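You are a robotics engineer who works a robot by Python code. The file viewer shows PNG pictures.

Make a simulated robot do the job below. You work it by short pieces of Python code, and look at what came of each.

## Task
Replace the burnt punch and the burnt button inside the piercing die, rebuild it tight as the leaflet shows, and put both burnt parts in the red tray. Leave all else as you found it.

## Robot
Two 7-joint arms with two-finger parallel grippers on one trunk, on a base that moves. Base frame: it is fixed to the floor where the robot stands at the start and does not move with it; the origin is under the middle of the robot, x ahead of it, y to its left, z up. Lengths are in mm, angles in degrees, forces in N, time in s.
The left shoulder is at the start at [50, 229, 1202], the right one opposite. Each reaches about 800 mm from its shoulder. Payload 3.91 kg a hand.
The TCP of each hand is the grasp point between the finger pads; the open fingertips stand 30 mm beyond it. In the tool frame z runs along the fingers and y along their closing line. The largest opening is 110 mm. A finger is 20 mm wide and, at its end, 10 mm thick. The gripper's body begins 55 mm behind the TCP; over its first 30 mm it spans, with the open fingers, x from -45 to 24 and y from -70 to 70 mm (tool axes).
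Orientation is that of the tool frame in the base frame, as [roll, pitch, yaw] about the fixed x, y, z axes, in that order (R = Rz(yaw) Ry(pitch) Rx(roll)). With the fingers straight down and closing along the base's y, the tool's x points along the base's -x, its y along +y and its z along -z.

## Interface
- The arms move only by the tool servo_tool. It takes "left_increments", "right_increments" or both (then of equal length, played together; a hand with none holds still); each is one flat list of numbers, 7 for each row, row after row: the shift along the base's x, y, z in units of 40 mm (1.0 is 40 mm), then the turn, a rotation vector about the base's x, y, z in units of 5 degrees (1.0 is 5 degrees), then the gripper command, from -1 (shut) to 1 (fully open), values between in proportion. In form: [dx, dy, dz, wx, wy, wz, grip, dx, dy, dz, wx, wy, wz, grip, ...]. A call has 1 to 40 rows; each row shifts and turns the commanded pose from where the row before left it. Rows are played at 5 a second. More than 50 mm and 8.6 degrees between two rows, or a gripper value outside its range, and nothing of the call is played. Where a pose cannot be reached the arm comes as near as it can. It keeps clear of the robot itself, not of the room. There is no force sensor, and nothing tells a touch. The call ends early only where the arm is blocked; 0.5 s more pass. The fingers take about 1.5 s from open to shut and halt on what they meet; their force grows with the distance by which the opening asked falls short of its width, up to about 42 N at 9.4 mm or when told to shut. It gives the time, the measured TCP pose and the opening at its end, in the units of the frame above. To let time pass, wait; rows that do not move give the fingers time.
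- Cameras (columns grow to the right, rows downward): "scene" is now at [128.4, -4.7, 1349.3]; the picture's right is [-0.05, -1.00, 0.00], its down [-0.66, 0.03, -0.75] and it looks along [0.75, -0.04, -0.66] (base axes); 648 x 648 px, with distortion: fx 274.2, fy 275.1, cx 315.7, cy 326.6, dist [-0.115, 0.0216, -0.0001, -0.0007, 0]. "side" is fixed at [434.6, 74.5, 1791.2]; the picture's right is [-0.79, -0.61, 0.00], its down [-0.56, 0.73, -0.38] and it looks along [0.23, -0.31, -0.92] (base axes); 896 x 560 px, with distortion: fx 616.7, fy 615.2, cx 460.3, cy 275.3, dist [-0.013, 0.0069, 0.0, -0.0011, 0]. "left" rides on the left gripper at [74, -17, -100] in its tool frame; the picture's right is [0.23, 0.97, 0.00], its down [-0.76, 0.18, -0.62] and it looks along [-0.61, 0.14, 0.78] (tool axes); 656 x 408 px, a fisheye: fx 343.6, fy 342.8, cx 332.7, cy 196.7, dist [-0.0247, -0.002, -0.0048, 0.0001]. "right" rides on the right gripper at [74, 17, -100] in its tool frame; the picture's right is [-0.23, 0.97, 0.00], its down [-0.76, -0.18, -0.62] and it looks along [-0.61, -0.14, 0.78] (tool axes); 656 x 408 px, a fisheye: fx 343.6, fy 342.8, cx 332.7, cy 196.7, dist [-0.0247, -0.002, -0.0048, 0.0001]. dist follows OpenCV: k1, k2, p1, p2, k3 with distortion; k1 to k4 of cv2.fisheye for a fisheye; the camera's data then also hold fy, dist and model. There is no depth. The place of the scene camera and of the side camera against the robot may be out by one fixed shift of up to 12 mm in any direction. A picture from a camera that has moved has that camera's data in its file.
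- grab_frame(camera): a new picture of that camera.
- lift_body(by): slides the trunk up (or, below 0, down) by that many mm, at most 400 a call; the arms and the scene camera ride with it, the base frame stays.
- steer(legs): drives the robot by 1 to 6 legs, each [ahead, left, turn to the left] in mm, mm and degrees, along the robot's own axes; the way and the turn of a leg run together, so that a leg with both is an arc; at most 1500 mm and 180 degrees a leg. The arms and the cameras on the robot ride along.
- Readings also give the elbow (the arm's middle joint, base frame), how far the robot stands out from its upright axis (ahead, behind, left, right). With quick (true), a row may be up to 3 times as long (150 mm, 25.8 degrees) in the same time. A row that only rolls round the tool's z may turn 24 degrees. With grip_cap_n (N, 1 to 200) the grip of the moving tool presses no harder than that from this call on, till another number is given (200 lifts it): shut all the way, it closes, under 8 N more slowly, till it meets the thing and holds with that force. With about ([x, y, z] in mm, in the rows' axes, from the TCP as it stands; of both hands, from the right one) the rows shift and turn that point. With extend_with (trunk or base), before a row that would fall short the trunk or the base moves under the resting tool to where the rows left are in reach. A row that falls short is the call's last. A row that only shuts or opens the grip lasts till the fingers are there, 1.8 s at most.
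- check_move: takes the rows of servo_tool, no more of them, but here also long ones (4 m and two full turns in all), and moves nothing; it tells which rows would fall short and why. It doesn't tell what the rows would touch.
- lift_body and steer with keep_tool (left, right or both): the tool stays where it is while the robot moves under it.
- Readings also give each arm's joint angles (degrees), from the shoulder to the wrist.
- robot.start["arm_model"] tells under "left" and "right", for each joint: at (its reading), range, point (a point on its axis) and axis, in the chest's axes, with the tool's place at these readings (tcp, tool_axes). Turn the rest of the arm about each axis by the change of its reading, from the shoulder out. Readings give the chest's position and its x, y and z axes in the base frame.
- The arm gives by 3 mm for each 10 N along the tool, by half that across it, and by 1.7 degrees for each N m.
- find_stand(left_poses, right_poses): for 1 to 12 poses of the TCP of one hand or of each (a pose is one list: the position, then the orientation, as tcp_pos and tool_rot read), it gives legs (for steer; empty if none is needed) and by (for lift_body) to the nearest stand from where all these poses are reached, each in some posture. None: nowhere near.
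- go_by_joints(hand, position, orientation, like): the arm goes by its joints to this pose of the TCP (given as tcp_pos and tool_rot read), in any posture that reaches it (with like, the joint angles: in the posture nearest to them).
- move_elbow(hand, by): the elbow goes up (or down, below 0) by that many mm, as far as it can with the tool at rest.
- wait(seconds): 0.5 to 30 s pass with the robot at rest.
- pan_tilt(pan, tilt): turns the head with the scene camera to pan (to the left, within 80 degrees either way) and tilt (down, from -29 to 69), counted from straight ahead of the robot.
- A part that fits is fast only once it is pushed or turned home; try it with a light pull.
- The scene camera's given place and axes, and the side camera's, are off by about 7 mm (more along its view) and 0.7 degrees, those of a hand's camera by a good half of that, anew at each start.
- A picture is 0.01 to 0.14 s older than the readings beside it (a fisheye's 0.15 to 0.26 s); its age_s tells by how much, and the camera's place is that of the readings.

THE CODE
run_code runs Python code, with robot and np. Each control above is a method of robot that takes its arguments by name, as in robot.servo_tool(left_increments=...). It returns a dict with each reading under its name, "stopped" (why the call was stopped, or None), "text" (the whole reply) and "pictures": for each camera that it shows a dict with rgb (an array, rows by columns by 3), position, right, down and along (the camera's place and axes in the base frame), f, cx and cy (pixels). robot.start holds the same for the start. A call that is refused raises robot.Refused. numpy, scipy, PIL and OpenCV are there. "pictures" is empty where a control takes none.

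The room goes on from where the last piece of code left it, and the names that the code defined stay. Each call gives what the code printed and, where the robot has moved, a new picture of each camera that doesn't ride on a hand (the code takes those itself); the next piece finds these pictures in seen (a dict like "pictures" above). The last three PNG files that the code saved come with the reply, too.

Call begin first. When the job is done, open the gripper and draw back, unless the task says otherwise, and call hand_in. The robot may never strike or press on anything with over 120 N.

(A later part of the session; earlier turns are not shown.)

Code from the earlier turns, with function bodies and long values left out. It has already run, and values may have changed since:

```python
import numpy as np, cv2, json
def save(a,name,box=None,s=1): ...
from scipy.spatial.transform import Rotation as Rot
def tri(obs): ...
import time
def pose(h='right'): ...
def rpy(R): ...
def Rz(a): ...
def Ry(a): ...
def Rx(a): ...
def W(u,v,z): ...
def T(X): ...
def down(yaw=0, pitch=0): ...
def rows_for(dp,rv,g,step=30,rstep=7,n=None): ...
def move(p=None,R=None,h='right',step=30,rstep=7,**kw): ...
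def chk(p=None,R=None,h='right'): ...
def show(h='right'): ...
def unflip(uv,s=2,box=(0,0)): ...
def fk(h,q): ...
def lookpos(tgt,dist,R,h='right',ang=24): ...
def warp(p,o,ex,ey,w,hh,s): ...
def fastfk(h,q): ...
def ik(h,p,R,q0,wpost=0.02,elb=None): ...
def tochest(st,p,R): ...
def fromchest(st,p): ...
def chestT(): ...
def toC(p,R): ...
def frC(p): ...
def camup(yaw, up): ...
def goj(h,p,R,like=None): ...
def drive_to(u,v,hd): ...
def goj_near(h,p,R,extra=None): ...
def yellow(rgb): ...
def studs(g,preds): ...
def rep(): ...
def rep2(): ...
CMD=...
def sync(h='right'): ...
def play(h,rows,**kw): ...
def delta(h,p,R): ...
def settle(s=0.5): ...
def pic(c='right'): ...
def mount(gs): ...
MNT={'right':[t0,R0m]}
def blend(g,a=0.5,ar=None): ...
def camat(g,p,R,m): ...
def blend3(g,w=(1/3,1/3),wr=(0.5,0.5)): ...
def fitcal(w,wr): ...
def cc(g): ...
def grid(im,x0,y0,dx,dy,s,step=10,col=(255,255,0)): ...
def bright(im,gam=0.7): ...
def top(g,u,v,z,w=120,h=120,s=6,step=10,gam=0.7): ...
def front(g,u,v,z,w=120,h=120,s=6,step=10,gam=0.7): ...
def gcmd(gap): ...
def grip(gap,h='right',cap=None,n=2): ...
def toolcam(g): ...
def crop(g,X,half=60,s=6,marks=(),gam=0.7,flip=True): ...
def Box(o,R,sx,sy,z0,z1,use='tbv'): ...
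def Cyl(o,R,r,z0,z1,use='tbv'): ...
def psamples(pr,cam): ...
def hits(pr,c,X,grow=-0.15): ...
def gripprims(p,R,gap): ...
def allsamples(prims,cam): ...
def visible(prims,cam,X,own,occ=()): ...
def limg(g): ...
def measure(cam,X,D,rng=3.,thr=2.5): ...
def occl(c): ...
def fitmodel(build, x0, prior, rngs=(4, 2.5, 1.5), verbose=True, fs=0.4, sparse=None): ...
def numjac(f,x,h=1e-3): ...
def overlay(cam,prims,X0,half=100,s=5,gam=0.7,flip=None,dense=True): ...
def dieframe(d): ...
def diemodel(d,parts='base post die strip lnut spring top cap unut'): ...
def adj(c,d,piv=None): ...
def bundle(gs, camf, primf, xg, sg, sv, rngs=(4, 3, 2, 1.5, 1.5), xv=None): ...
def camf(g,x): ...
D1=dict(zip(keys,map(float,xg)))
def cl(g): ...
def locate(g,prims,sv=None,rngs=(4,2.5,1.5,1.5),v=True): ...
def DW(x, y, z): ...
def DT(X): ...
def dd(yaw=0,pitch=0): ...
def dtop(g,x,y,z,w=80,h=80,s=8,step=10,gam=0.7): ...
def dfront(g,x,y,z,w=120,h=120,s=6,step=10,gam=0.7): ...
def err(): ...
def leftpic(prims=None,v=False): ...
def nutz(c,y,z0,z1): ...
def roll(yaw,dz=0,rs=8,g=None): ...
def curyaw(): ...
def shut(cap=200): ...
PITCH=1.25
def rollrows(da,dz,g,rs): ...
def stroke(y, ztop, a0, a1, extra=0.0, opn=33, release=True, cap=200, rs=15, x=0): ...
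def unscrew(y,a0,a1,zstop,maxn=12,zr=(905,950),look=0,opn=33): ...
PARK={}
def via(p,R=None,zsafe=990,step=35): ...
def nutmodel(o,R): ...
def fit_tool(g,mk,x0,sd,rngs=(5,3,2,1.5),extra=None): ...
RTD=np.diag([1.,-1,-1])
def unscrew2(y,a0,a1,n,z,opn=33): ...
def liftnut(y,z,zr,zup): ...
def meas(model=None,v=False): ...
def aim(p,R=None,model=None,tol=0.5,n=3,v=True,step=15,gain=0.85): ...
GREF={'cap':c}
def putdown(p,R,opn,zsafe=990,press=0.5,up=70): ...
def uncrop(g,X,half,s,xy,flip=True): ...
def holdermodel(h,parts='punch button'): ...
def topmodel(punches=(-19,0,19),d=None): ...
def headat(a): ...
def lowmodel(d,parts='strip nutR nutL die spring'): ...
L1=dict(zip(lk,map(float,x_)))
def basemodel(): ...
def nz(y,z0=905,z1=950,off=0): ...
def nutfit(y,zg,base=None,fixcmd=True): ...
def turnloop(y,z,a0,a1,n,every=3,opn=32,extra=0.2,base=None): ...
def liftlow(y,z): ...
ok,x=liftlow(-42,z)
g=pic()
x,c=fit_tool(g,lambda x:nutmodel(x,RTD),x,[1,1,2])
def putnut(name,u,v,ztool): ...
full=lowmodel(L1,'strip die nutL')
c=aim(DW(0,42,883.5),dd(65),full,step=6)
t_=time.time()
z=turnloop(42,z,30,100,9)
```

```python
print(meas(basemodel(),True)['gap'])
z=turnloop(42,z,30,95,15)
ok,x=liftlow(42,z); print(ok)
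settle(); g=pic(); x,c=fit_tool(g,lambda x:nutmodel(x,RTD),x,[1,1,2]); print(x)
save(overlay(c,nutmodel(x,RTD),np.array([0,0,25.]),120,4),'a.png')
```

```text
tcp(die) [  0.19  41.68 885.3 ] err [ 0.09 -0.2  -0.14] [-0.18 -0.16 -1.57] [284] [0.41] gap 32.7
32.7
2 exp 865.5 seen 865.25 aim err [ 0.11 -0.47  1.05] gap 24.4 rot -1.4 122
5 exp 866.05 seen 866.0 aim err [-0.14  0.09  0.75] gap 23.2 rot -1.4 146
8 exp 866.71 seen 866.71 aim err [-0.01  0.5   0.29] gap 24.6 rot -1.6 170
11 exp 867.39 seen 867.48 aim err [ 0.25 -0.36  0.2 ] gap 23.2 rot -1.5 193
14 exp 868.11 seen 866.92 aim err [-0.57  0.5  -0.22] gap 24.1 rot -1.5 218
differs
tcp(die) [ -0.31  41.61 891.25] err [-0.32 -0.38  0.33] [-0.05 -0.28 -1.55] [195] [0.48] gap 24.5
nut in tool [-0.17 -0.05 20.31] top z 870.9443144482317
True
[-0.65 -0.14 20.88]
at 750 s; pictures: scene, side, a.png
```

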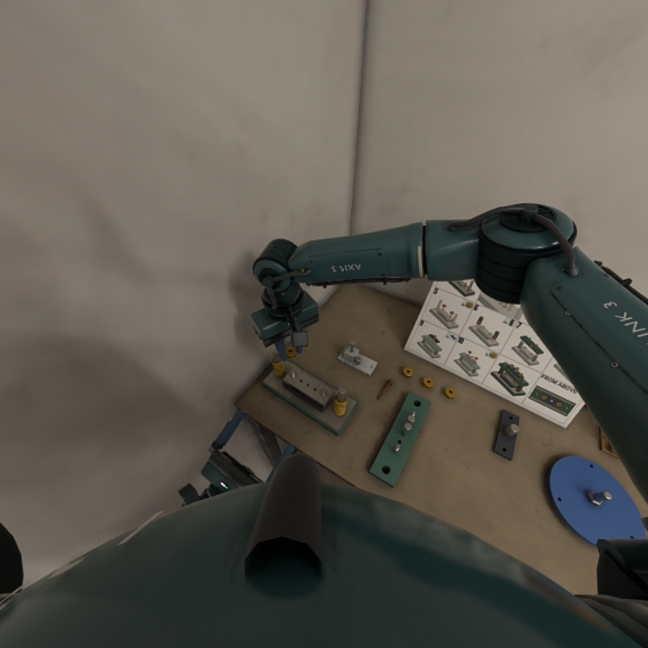

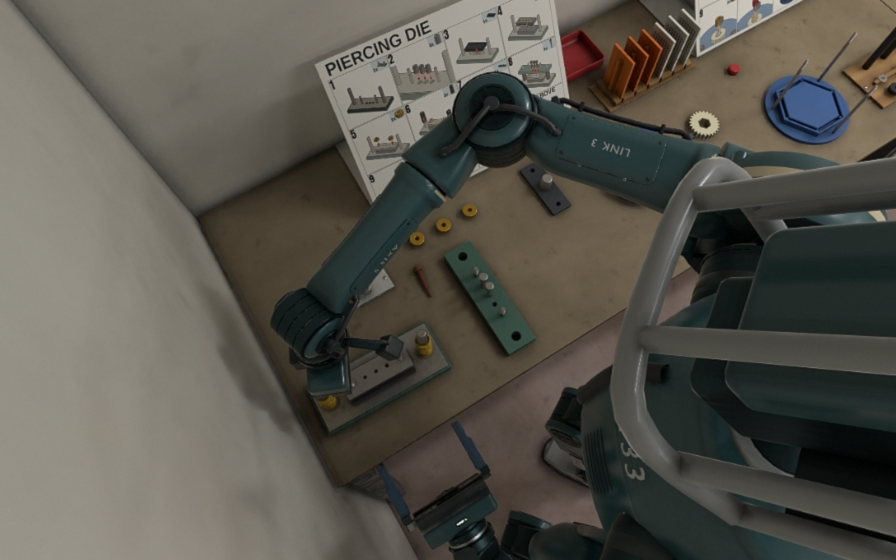

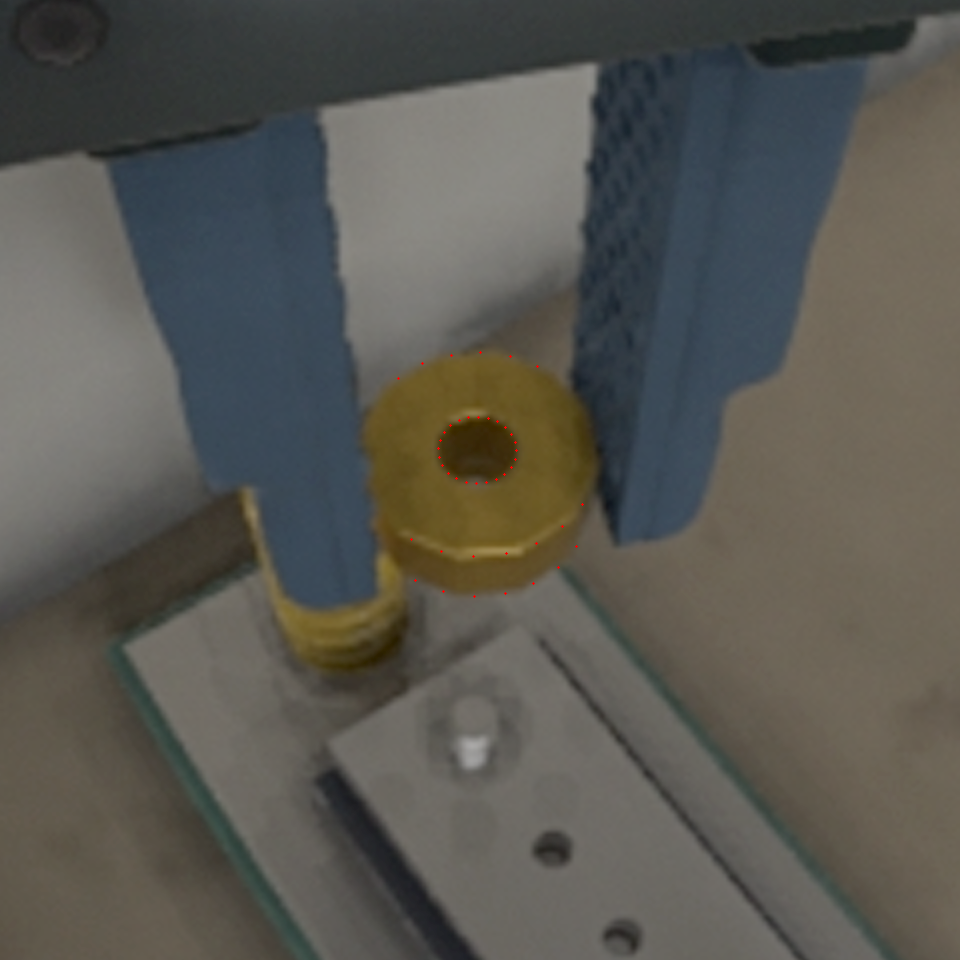

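```python
def fixrot(er,gain=1.): CMD['right'][1]=Rot.from_rotvec(np.array(er)*gain,degrees=True).as_matrix()@CMD['right'][1]
fixrot([0,0,-1.45])
def aim(p,R=None,model=None,tol=0.5,n=3,v=True,step=15,gain=0.8,rtol=0.22):
    R=CMD['right'][1].copy() if R is None else R
    for k in range(n):
        move(p,R,step=step); settle(); c=meas(model)
        if (np.abs(T(meas.e)).max()<tol and np.abs(meas.er).max()<rtol) or k==n-1: break
        CMD['right'][0]=CMD['right'][0]+gain*meas.e
        if np.abs(meas.er).max()>=rtol: fixrot(meas.er,0.7)
    if v: print('aim',k,'tcp(die)',DT(c['tp']),'err',T(meas.e),T(meas.er))
    return c
putnut('nutLL',835,-125,20.4)
LSTATE='strip die'
grip(52); via(DW(0,0,930),dd(90),zsafe=965)
aim(DW(0,0,895),dd(90),basemodel()); c=aim(DW(0,0,869.5),dd(90),basemodel(),step=6,tol=.4,n=4); show()
print(shut(200)); settle(); c=meas(basemodel(),True); GREF['strip']=c
save(overlay(c,basemodel(),DW(0,-10,849),150,3),'a.png')
LSTATE='die'
for dz in (2,5):
    move(DW(0,0,869.5+dz),None,step=1.5); settle(); print(*err())
c2=leftpic(v=True); save(dfront(c2,0,0,860,200,100,6),'b.png')
```

```text
bias [0.64 0.11 1.2 ]
tcp(die) [ 192.77 -338.26  833.27] err [ 0.02 -0.4  -0.83] [-0.1   0.27 -0.13] gap 35.5
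nutLL [ 0.08  0.15 19.45] [0.22]
aim 2 tcp(die) [ -0.15  -0.11 895.24] err [-0.16 -0.11  0.24] [-0.   -0.07 -0.23]
aim 3 tcp(die) [ -0.26   0.28 870.31] err [-0.25  0.29  0.81] [-0.01 -0.13  0.23]
right uvz [650.11 217.3  870.5 ] rot [-179.9    0.  -112.5] gap 52.2 q [81.4, 5.4, -114.1, 79.1, -94.4, 64.2, -158.9] elb [ 721.7  -41.1 1190.4] chest [259.9, -140.0, 1246.5] t 774.7
39.9
tcp(die) [ -0.09   0.08 870.6 ] err [-0.09  0.08  1.1 ] [ 0.  -0.1 -0. ] [168] [0.41] gap 39.9
e [-0.22 -0.07 -0.8 ] [-0.1  -0.1   0.01] gap 39.9
e [-0.08  0.42 -1.6 ] [-0.1  -0.1   0.01] gap 39.9
left loc [0.33 0.02 0.12] [-0.06  0.04  0.02] n [159] [0.25]
at 779 s; pictures: scene, side, a.png, b.png
```

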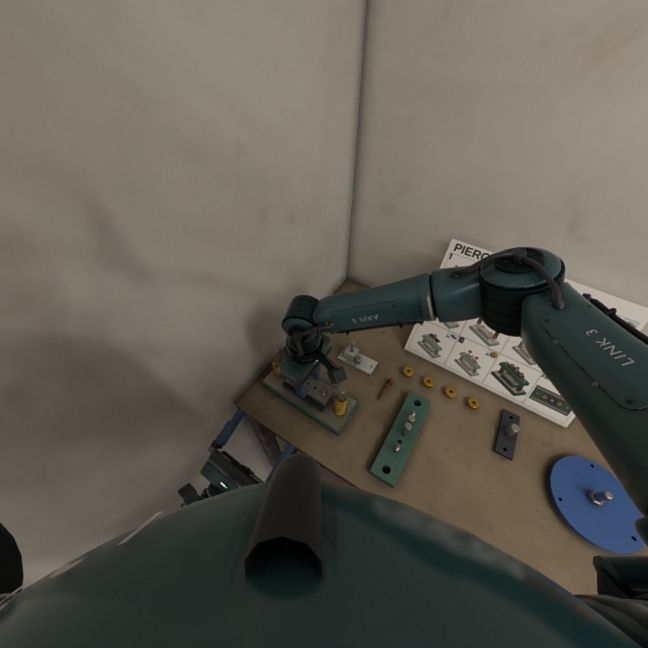

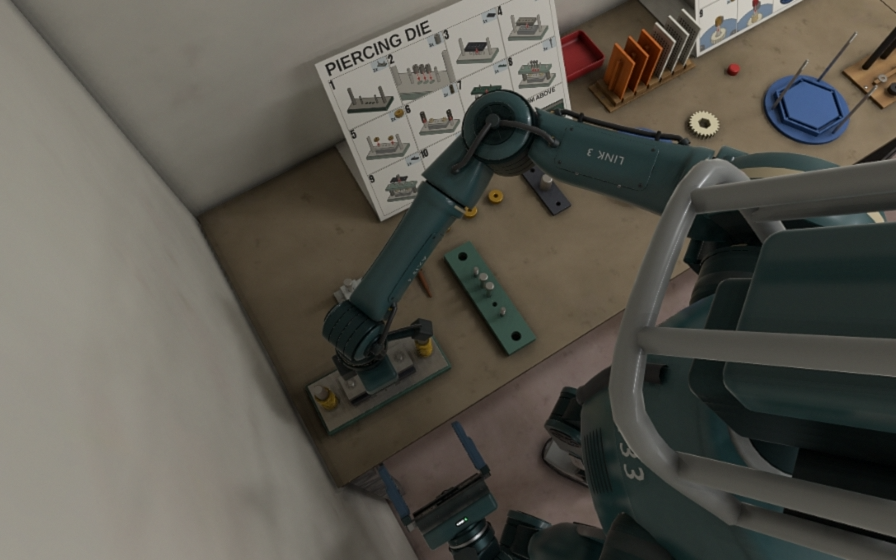

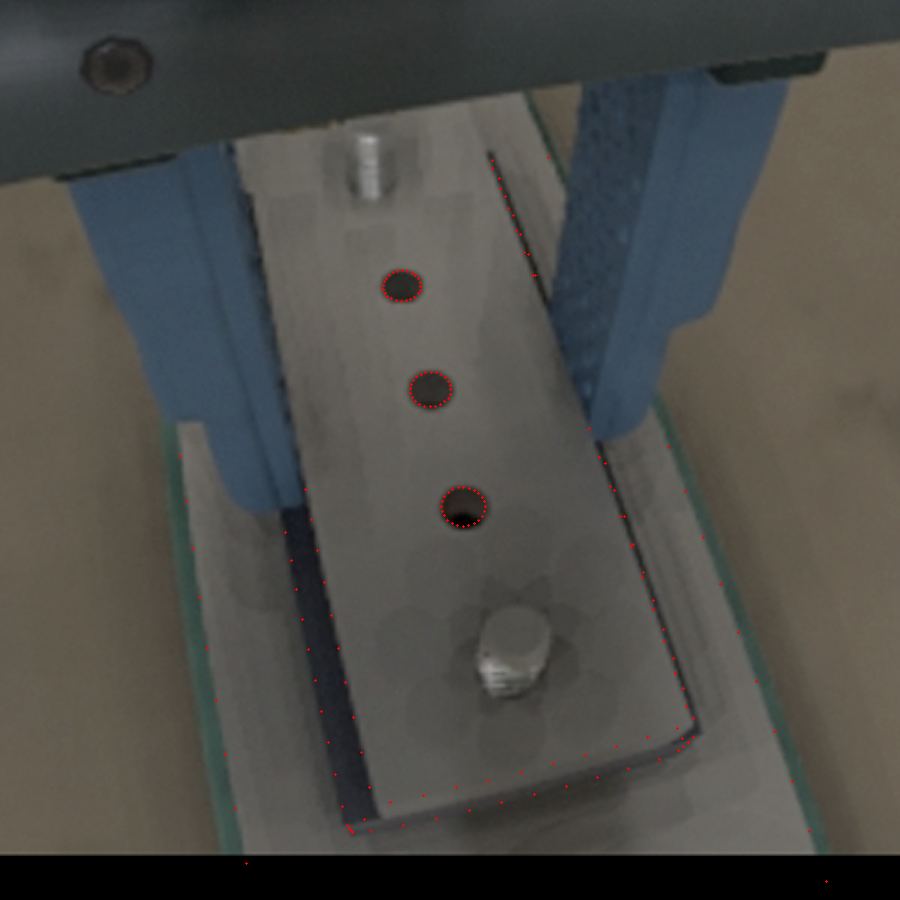

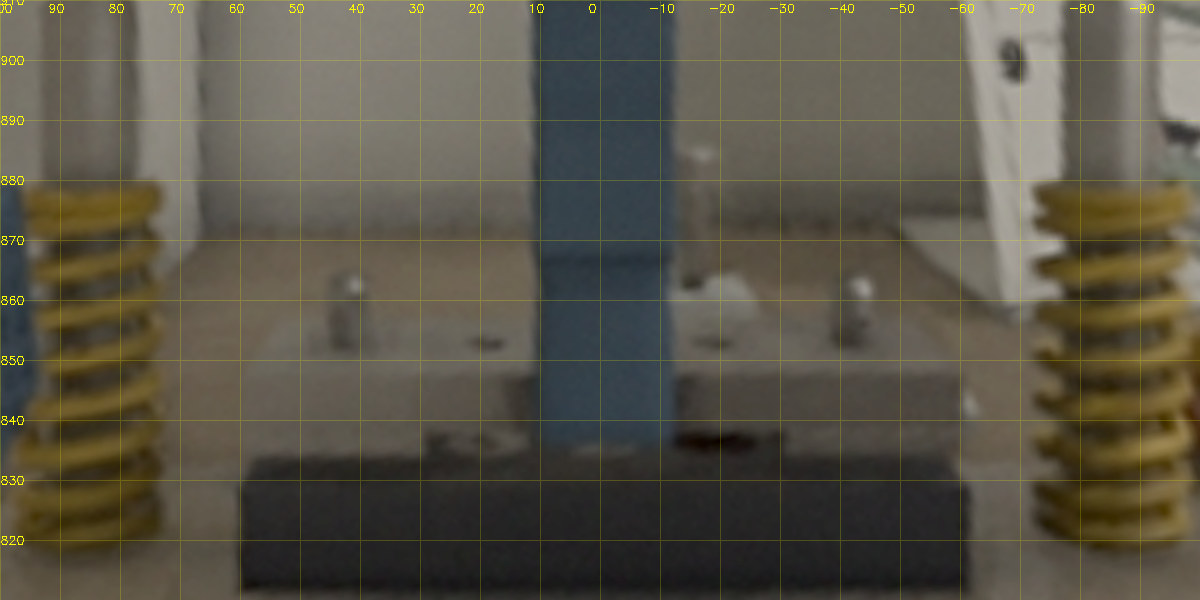

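```python
move(DW(0,0,905),None,step=3); settle(); c=meas(None,True); GREF['stripg']=c
c2=leftpic(); save(dfront(c2,0,0,860,200,100,6),'a.png')
move(DW(0,0,975),None,step=15)
PARK['strip']=(W(695,-95,834.6),down(0))
putdown(*PARK['strip'],52,zsafe=975,press=1.0); GREF['strippark']=putdown.c; show()
save(np.hstack([crop(toolcam(putdown.g0),np.array([10,0,25.]),130,3),crop(toolcam(putdown.c),np.array([10,0,25.]),130,3)]),'b.png')
```

```text
tcp(die) [  0.89   0.15 905.07] err [0.89 0.13 0.07] [-0.09 -0.09  0.02] gap 39.9
bias [ 0.28  0.9  -0.37]
tcp(die) [  51.73 -311.7   833.65] err [-0.27 -0.13  0.05] [-0.15  0.    0.06] gap 52.0
right uvz [695.17 -94.08 905.2 ] rot [-179.9    0.   159. ] gap 52.0 q [87.0, 67.5, -121.8, 129.0, -114.3, 64.7, -79.4] elb [ 725.3  -360.08 1230.1 ] chest [260.3, -141.0, 1247.7] t 794.2
at 794 s; pictures: scene, side, a.png, b.png
```

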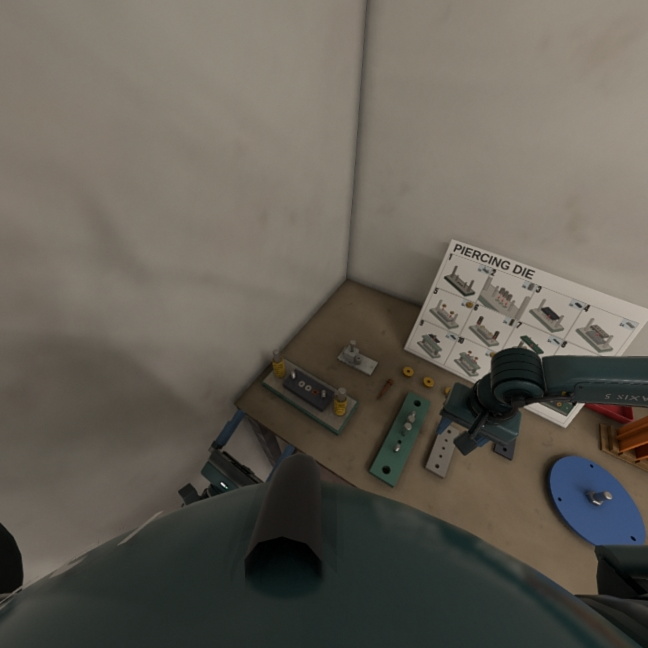

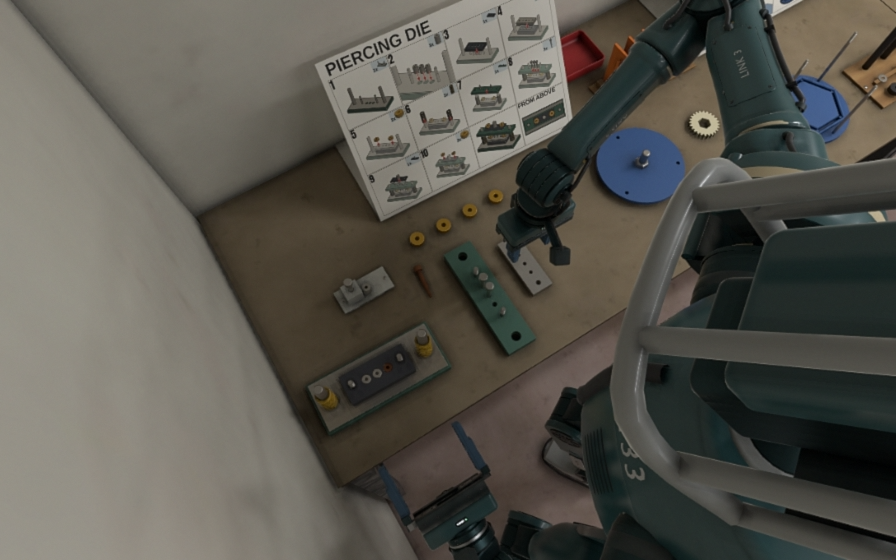

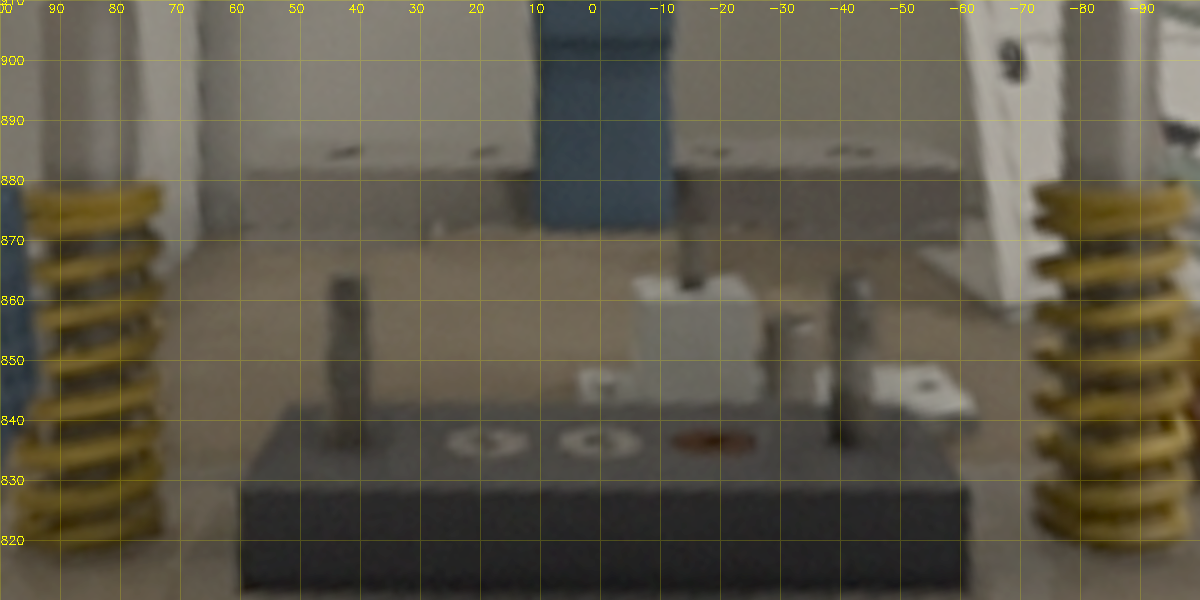

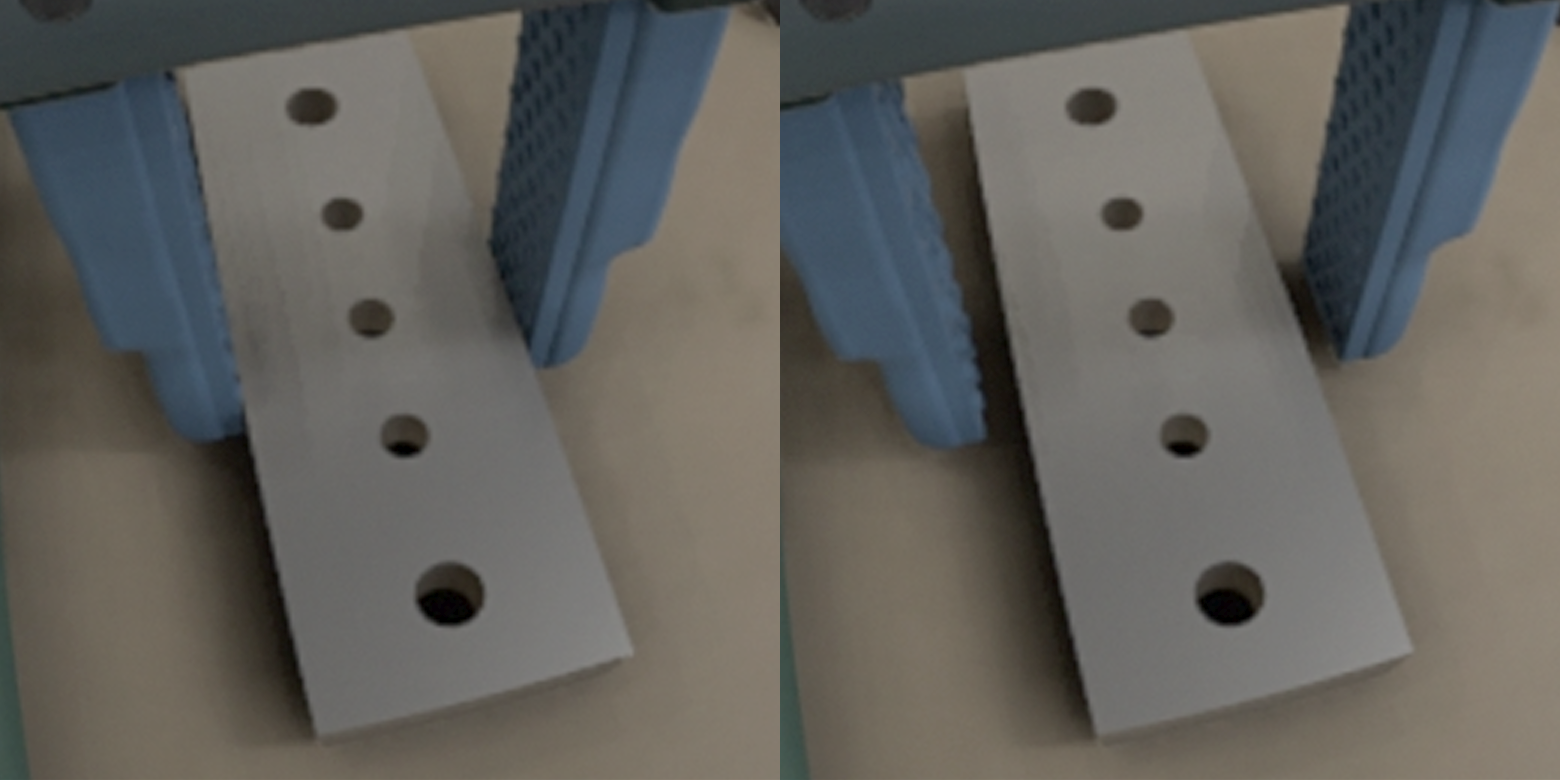

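```python
def lowmodel2(d,parts='die',buttons=(-19,0,19)):
    o,R=dieframe(d); P=lowmodel(d,'die' if 'die' in parts else '')
    for y in buttons:
        if 'die' in parts: P+=[Cyl(o+R@[0,y,0],R,7,d['zd'],d['zd']+.02,'t'),Cyl(o+R@[0,y,0],R,2.6,d['zd'],d['zd']+.02,'t')]
        else: P+=[Cyl(o+R@[0,y,0],R,6.9,d['zb'],d['zd']),Cyl(o+R@[0,y,0],R,2.5,d['zd'],d['zd']+.02,'t')]
    return P
grip(62); move(W(690,-60,975),None); via(DW(0,0,930),dd(0),zsafe=965); settle(); c=meas(lowmodel2(L1),True)
save(dtop(c,0,0,836,130,70,10),'a.png')
move(DW(0,0,950),None); move(None,dd(90)); 
aim(DW(0,0,885),dd(90),lowmodel2(L1)); c=aim(DW(0,0,854),dd(90),lowmodel2(L1),step=6,tol=.4,n=4); show()
print(shut(200)); settle(); c=meas(lowmodel2(L1),True); GREF['die']=c
save(overlay(c,lowmodel2(L1),DW(0,-10,836),150,3),'b.png')
LSTATE=''
for dz in (2,5):
    move(DW(0,0,854+dz),None,step=1.5); settle(); print(*err())
c=meas(None); save(crop(c,DW(0,-10,836),150,3),'c.png')
```

```text
tcp(die) [ -0.13  -1.55 931.33] err [-0.18 -1.55  1.33] [-0.18  0.22  0.08] [258] [0.31] gap 61.8
aim 2 tcp(die) [ -0.57  -0.71 885.07] err [-0.59 -0.69  0.07] [-0.08 -0.11  0.09]
aim 3 tcp(die) [  0.51  -0.18 854.07] err [ 0.51 -0.19  0.07] [-0.09 -0.11  0.05]
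right uvz [650.92 217.72 853.5 ] rot [-179.9   -0.1 -112.6] gap 61.8 q [77.2, 5.6, -111.9, 76.8, -98.1, 65.0, -159.7] elb [ 717.62  -45.79 1171.2 ] chest [260.8, -139.6, 1249.6] t 811.4
49.8
tcp(die) [  0.1    0.69 854.16] err [0.12 0.69 0.16] [-0.08 -0.09  0.09] [141] [0.39] gap 49.8
e [-0.44 -0.04 -1.9 ] [-0.1  -0.1   0.11] gap 49.8
e [ 1.3  -0.12 -2.3 ] [-0.   -0.1   0.11] gap 49.8
at 815 s; pictures: scene, side, a.png, b.png, c.png
```

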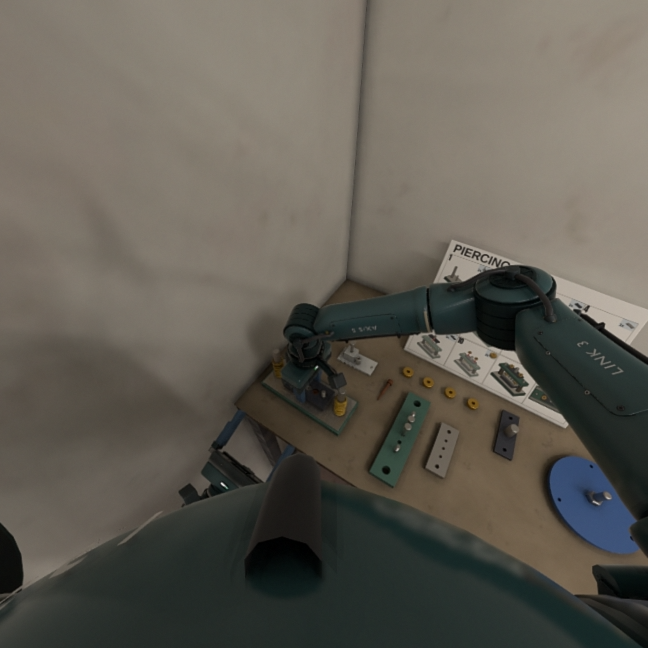

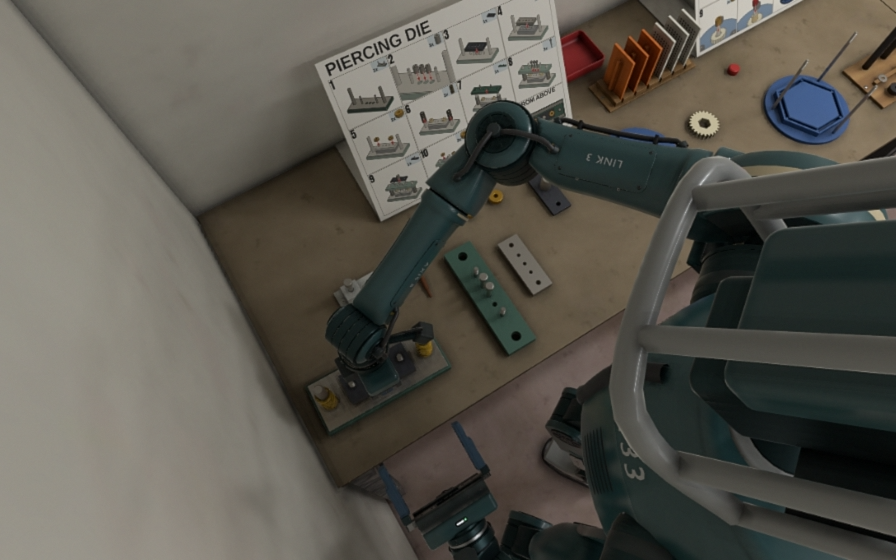

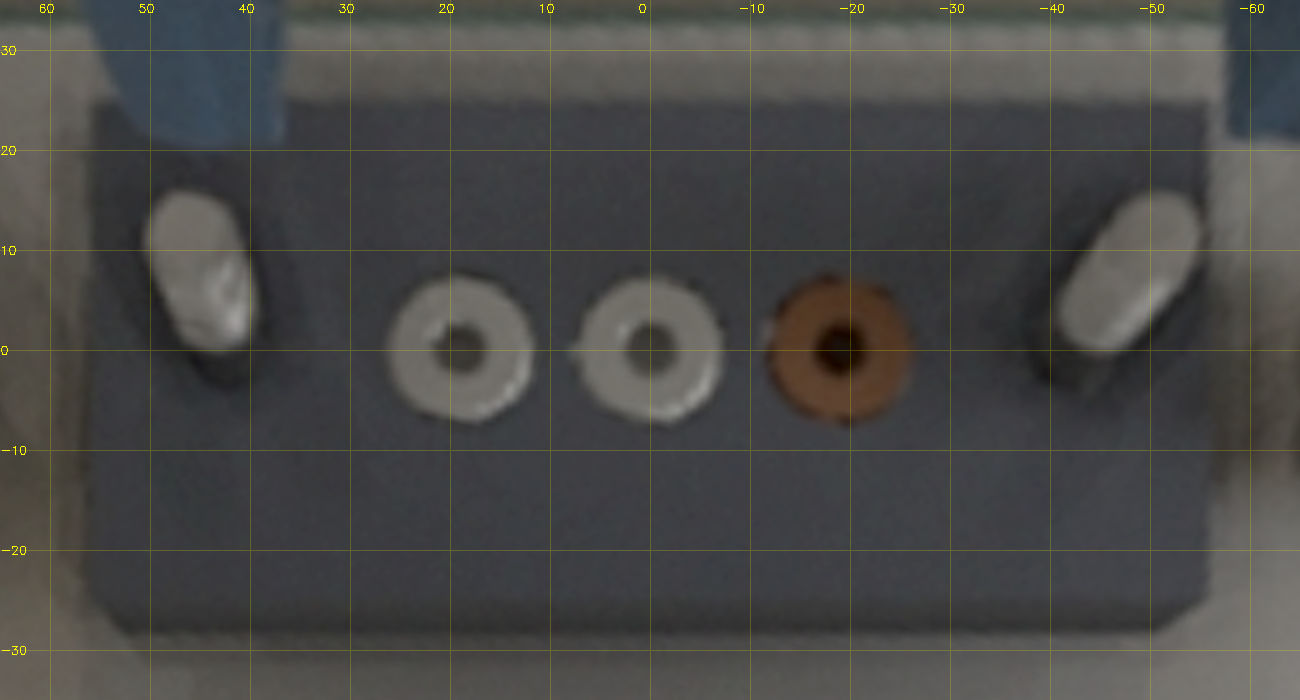

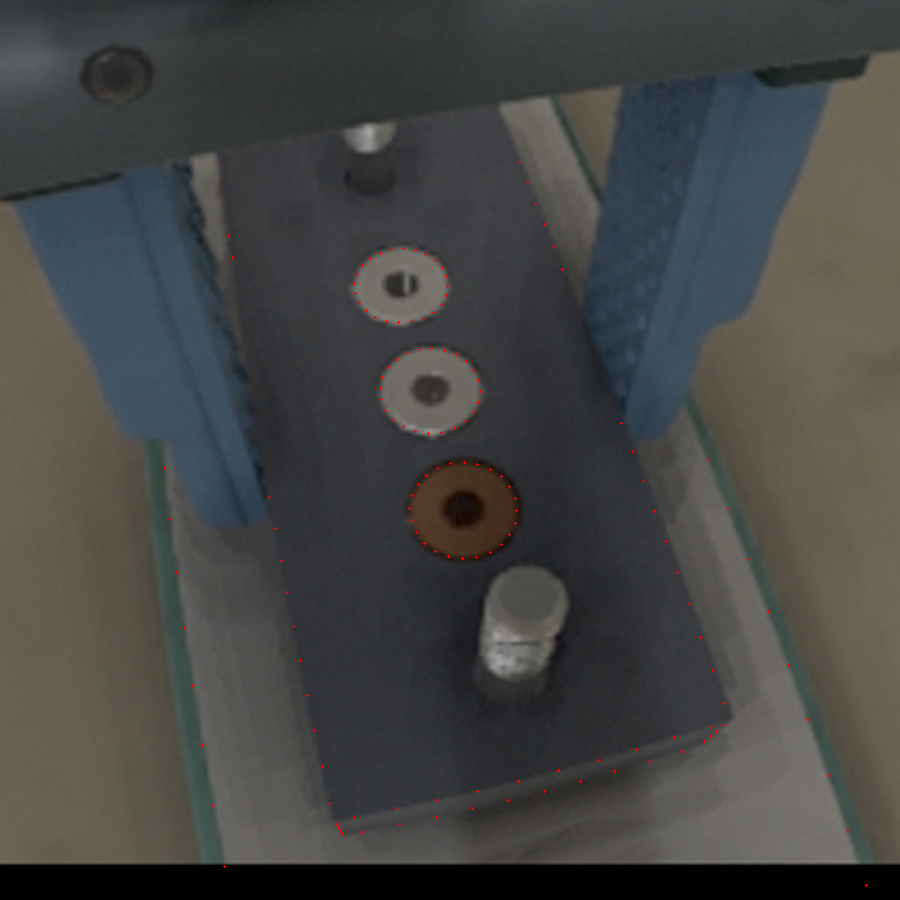

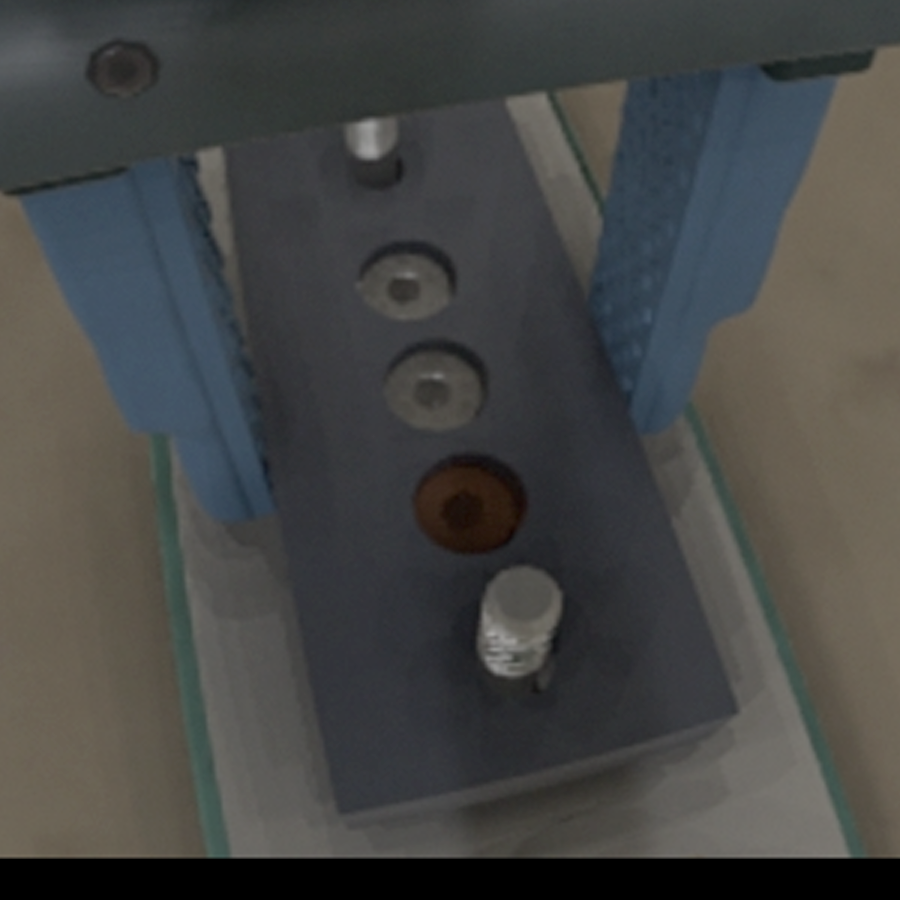

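```python
ims=[]
for z in (866,876):
    move(DW(0,0,z),None,step=1.5); settle(); print(*err()); c2=leftpic(); ims.append(dfront(c2,0,0,840,150,60,7))
save(np.vstack(ims),'a.png'); c=meas(None,True); save(crop(c,DW(0,-10,856),150,3),'b.png')
```

```text
e [ 0.1   0.49 -1.8 ] [-0.1  -0.1   0.11] gap 49.8
e [-0.16  0.6  -1.9 ] [-0.   -0.1   0.11] gap 49.8
tcp(die) [ -0.04   0.05 874.63] err [-0.04  0.05 -1.37] [ 0.02 -0.14  0.09] gap 49.8
at 820 s; pictures: scene, side, a.png, b.png
```

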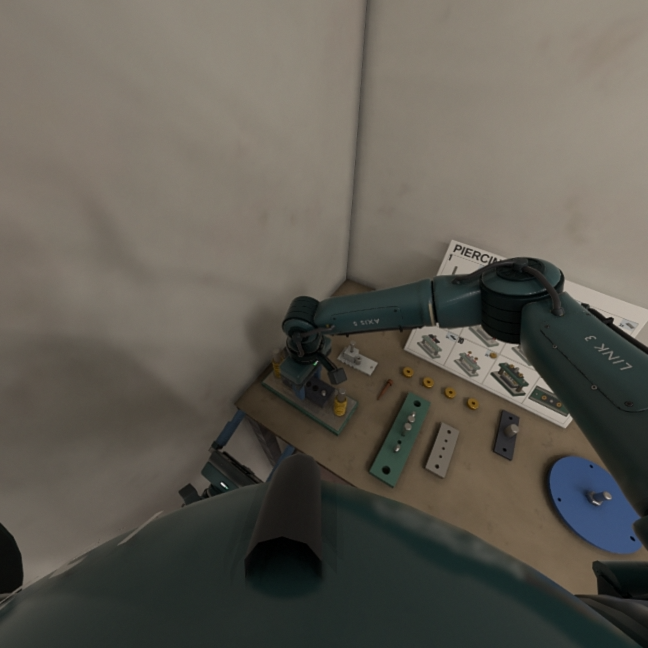

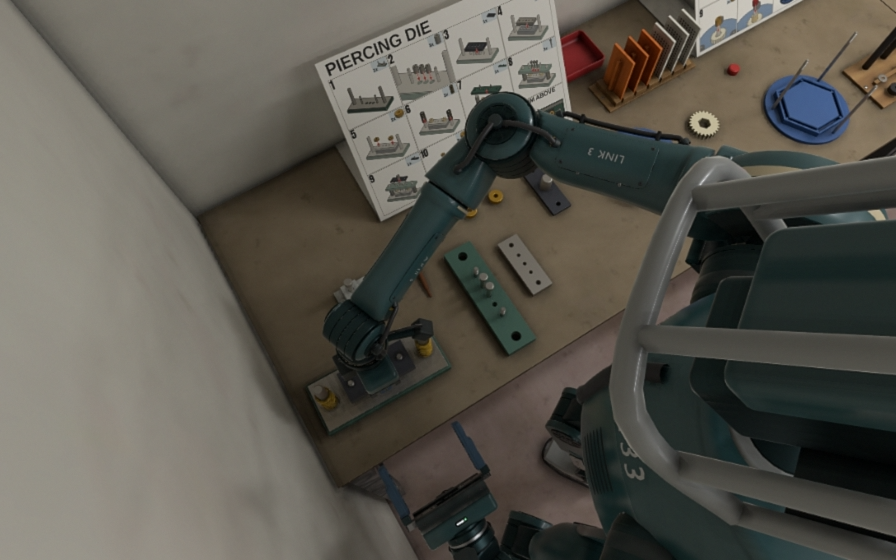

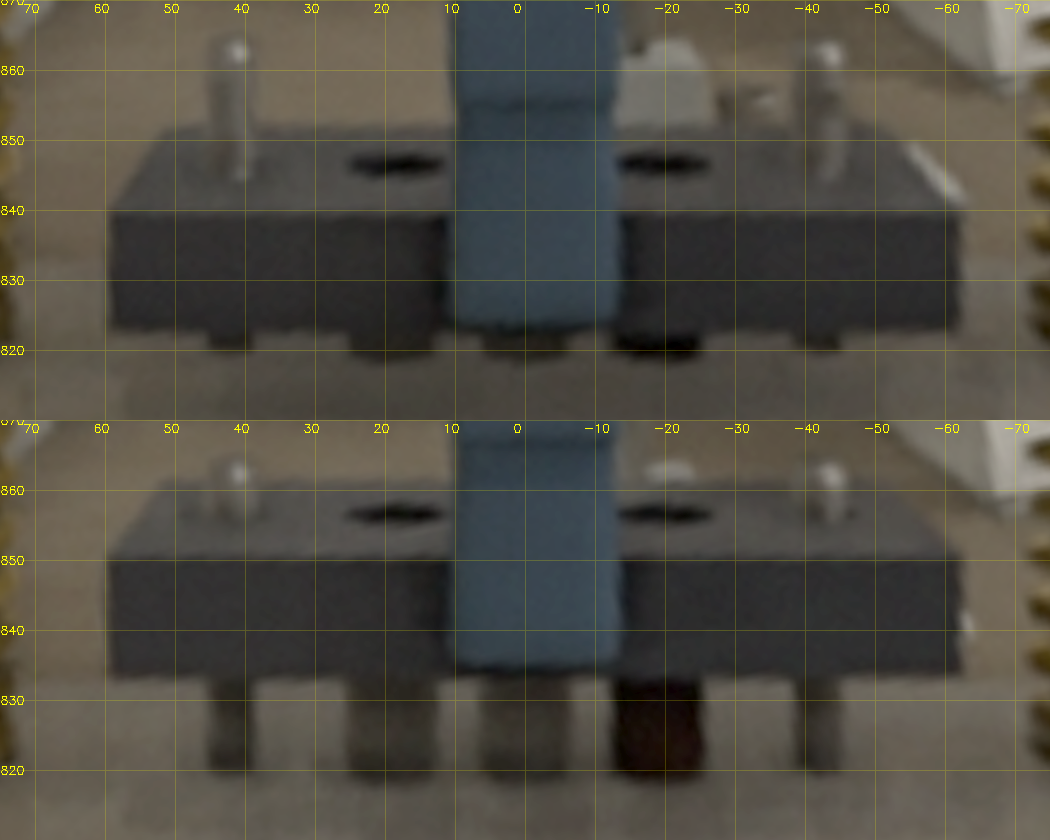

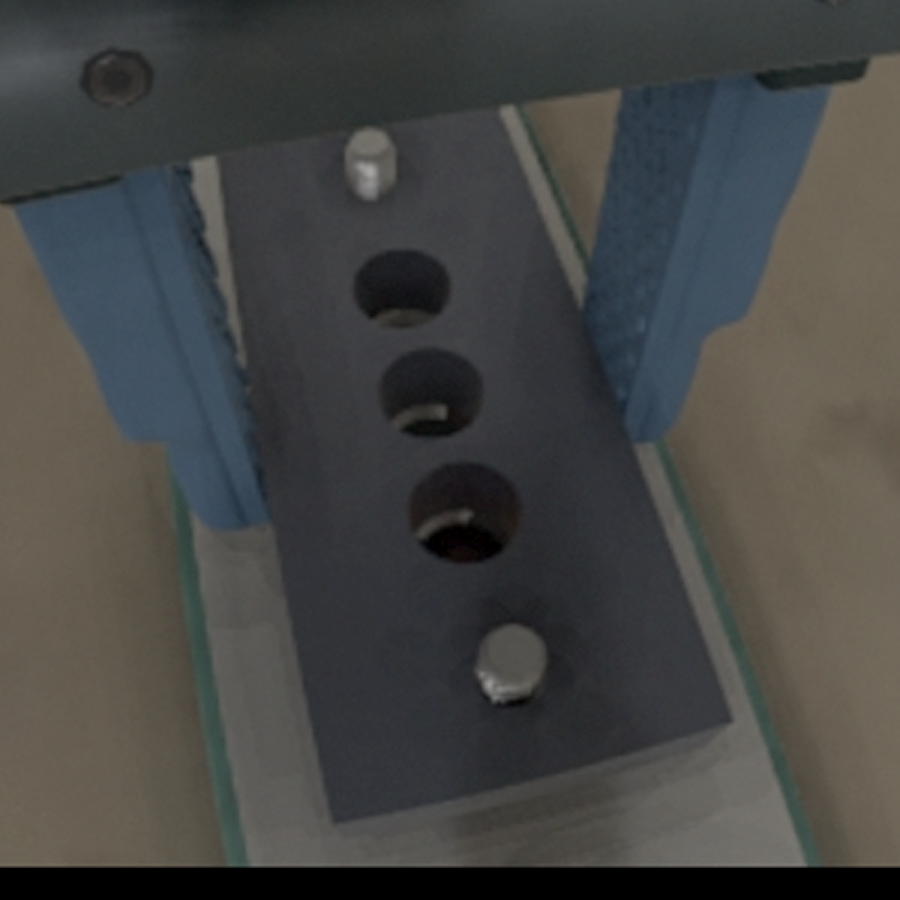

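```python
move(DW(0,0,906),None,step=2.5); settle(); c=meas(None,True); GREF['dieg']=c
c2=leftpic(); save(dfront(c2,0,0,855,200,100,6),'a.png')
move(DW(0,0,970),None,step=15); move(W(690,30,970),down(20),step=25)
PARK['die']=(W(690,-172,834.3),down(0))
print(chk(W(690,-172,930),down(0)))
```

```text
tcp(die) [ -0.03  -1.02 906.04] err [-0.06 -1.02  0.04] [-0.11 -0.11  0.07] gap 49.8
every row is in reach
at 827 s; pictures: scene, side, a.png
```

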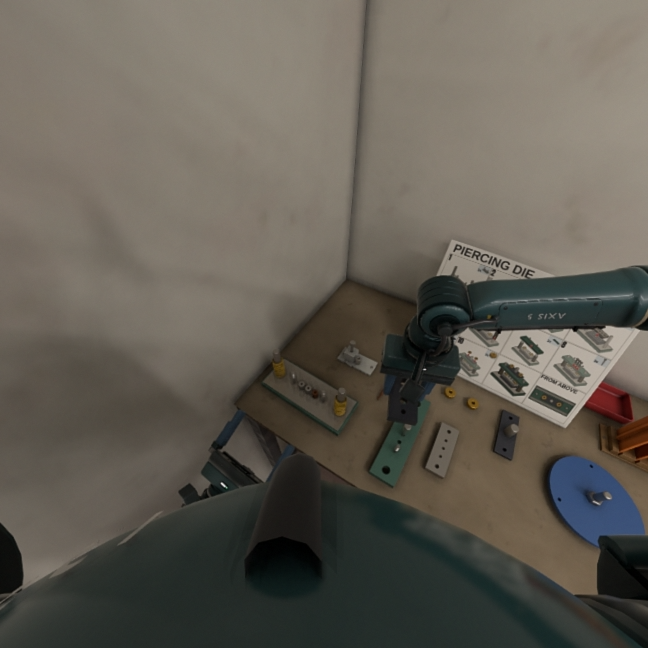

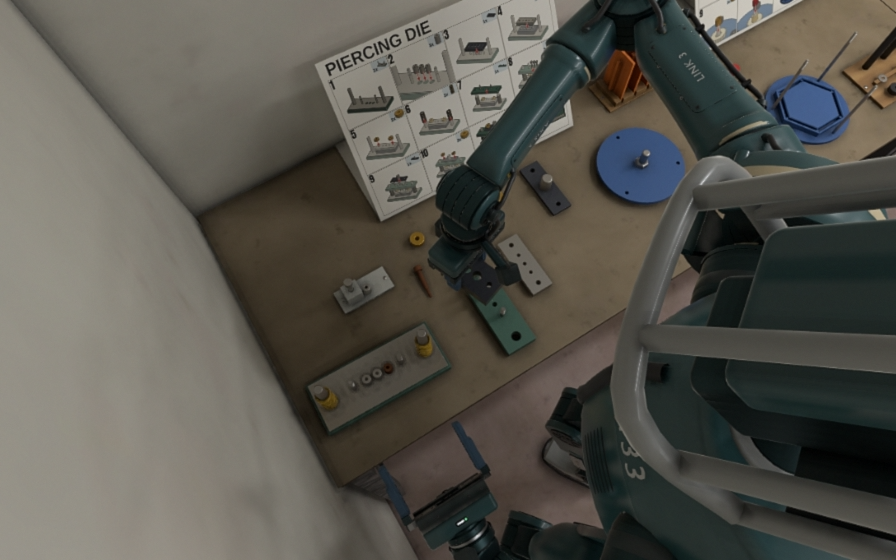

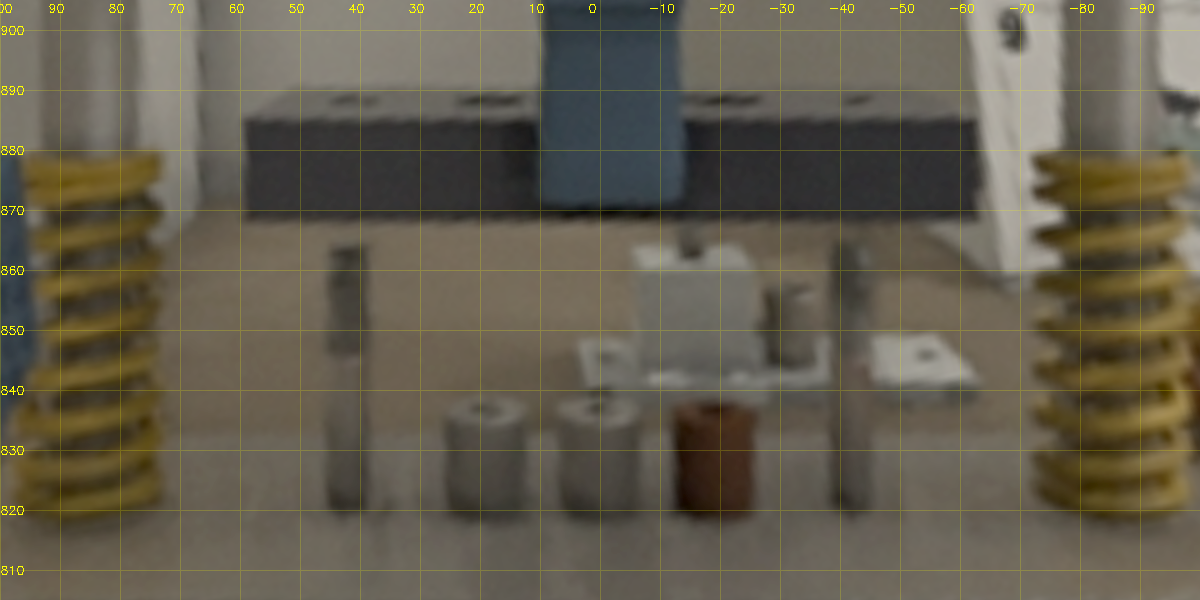

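```python
move(W(690,-172,930),down(0),step=25); show()
putdown(*PARK['die'],62,zsafe=900,press=1.2); GREF['diepark']=putdown.c; show()
save(np.hstack([crop(toolcam(putdown.g0),np.array([10,0,25.]),130,3),crop(toolcam(putdown.c),np.array([10,0,25.]),130,3)]),'b.png')
move(W(700,-100,935),None); move(W(690,40,965),down(20)); show()
```

```text
right uvz [ 691.79 -173.04  928.8 ] rot [-179.9    0.   158.9] gap 49.8 q [86.2, 88.3, -118.5, 136.0, -114.5, 68.5, -94.3] elb [ 652.97 -444.88 1236.1 ] chest [261.8, -140.0, 1250.0] t 829.0
bias [-0.06 -1.   -0.99]
tcp(die) [  49.39 -388.74  834.65] err [ 0.36 -0.08  1.55] [-0.1   0.14  0.12] gap 62.0
right uvz [ 689.65 -170.55  905.9 ] rot [-179.9   -0.1  158.9] gap 62.0 q [80.1, 85.9, -117.5, 133.6, -118.2, 64.6, -92.4] elb [ 661.77 -437.71 1236.  ] chest [261.2, -140.0, 1250.0] t 837.4
right uvz [690.77  40.33 966.6 ] rot [-180.    0.  179.] gap 62.0 q [87.8, 43.8, -106.1, 118.7, -100.2, 75.4, -90.5] elb [ 770.37 -238.45 1234.9 ] chest [260.2, -139.5, 1249.5] t 840.1
at 840 s; pictures: scene, side, b.png
```

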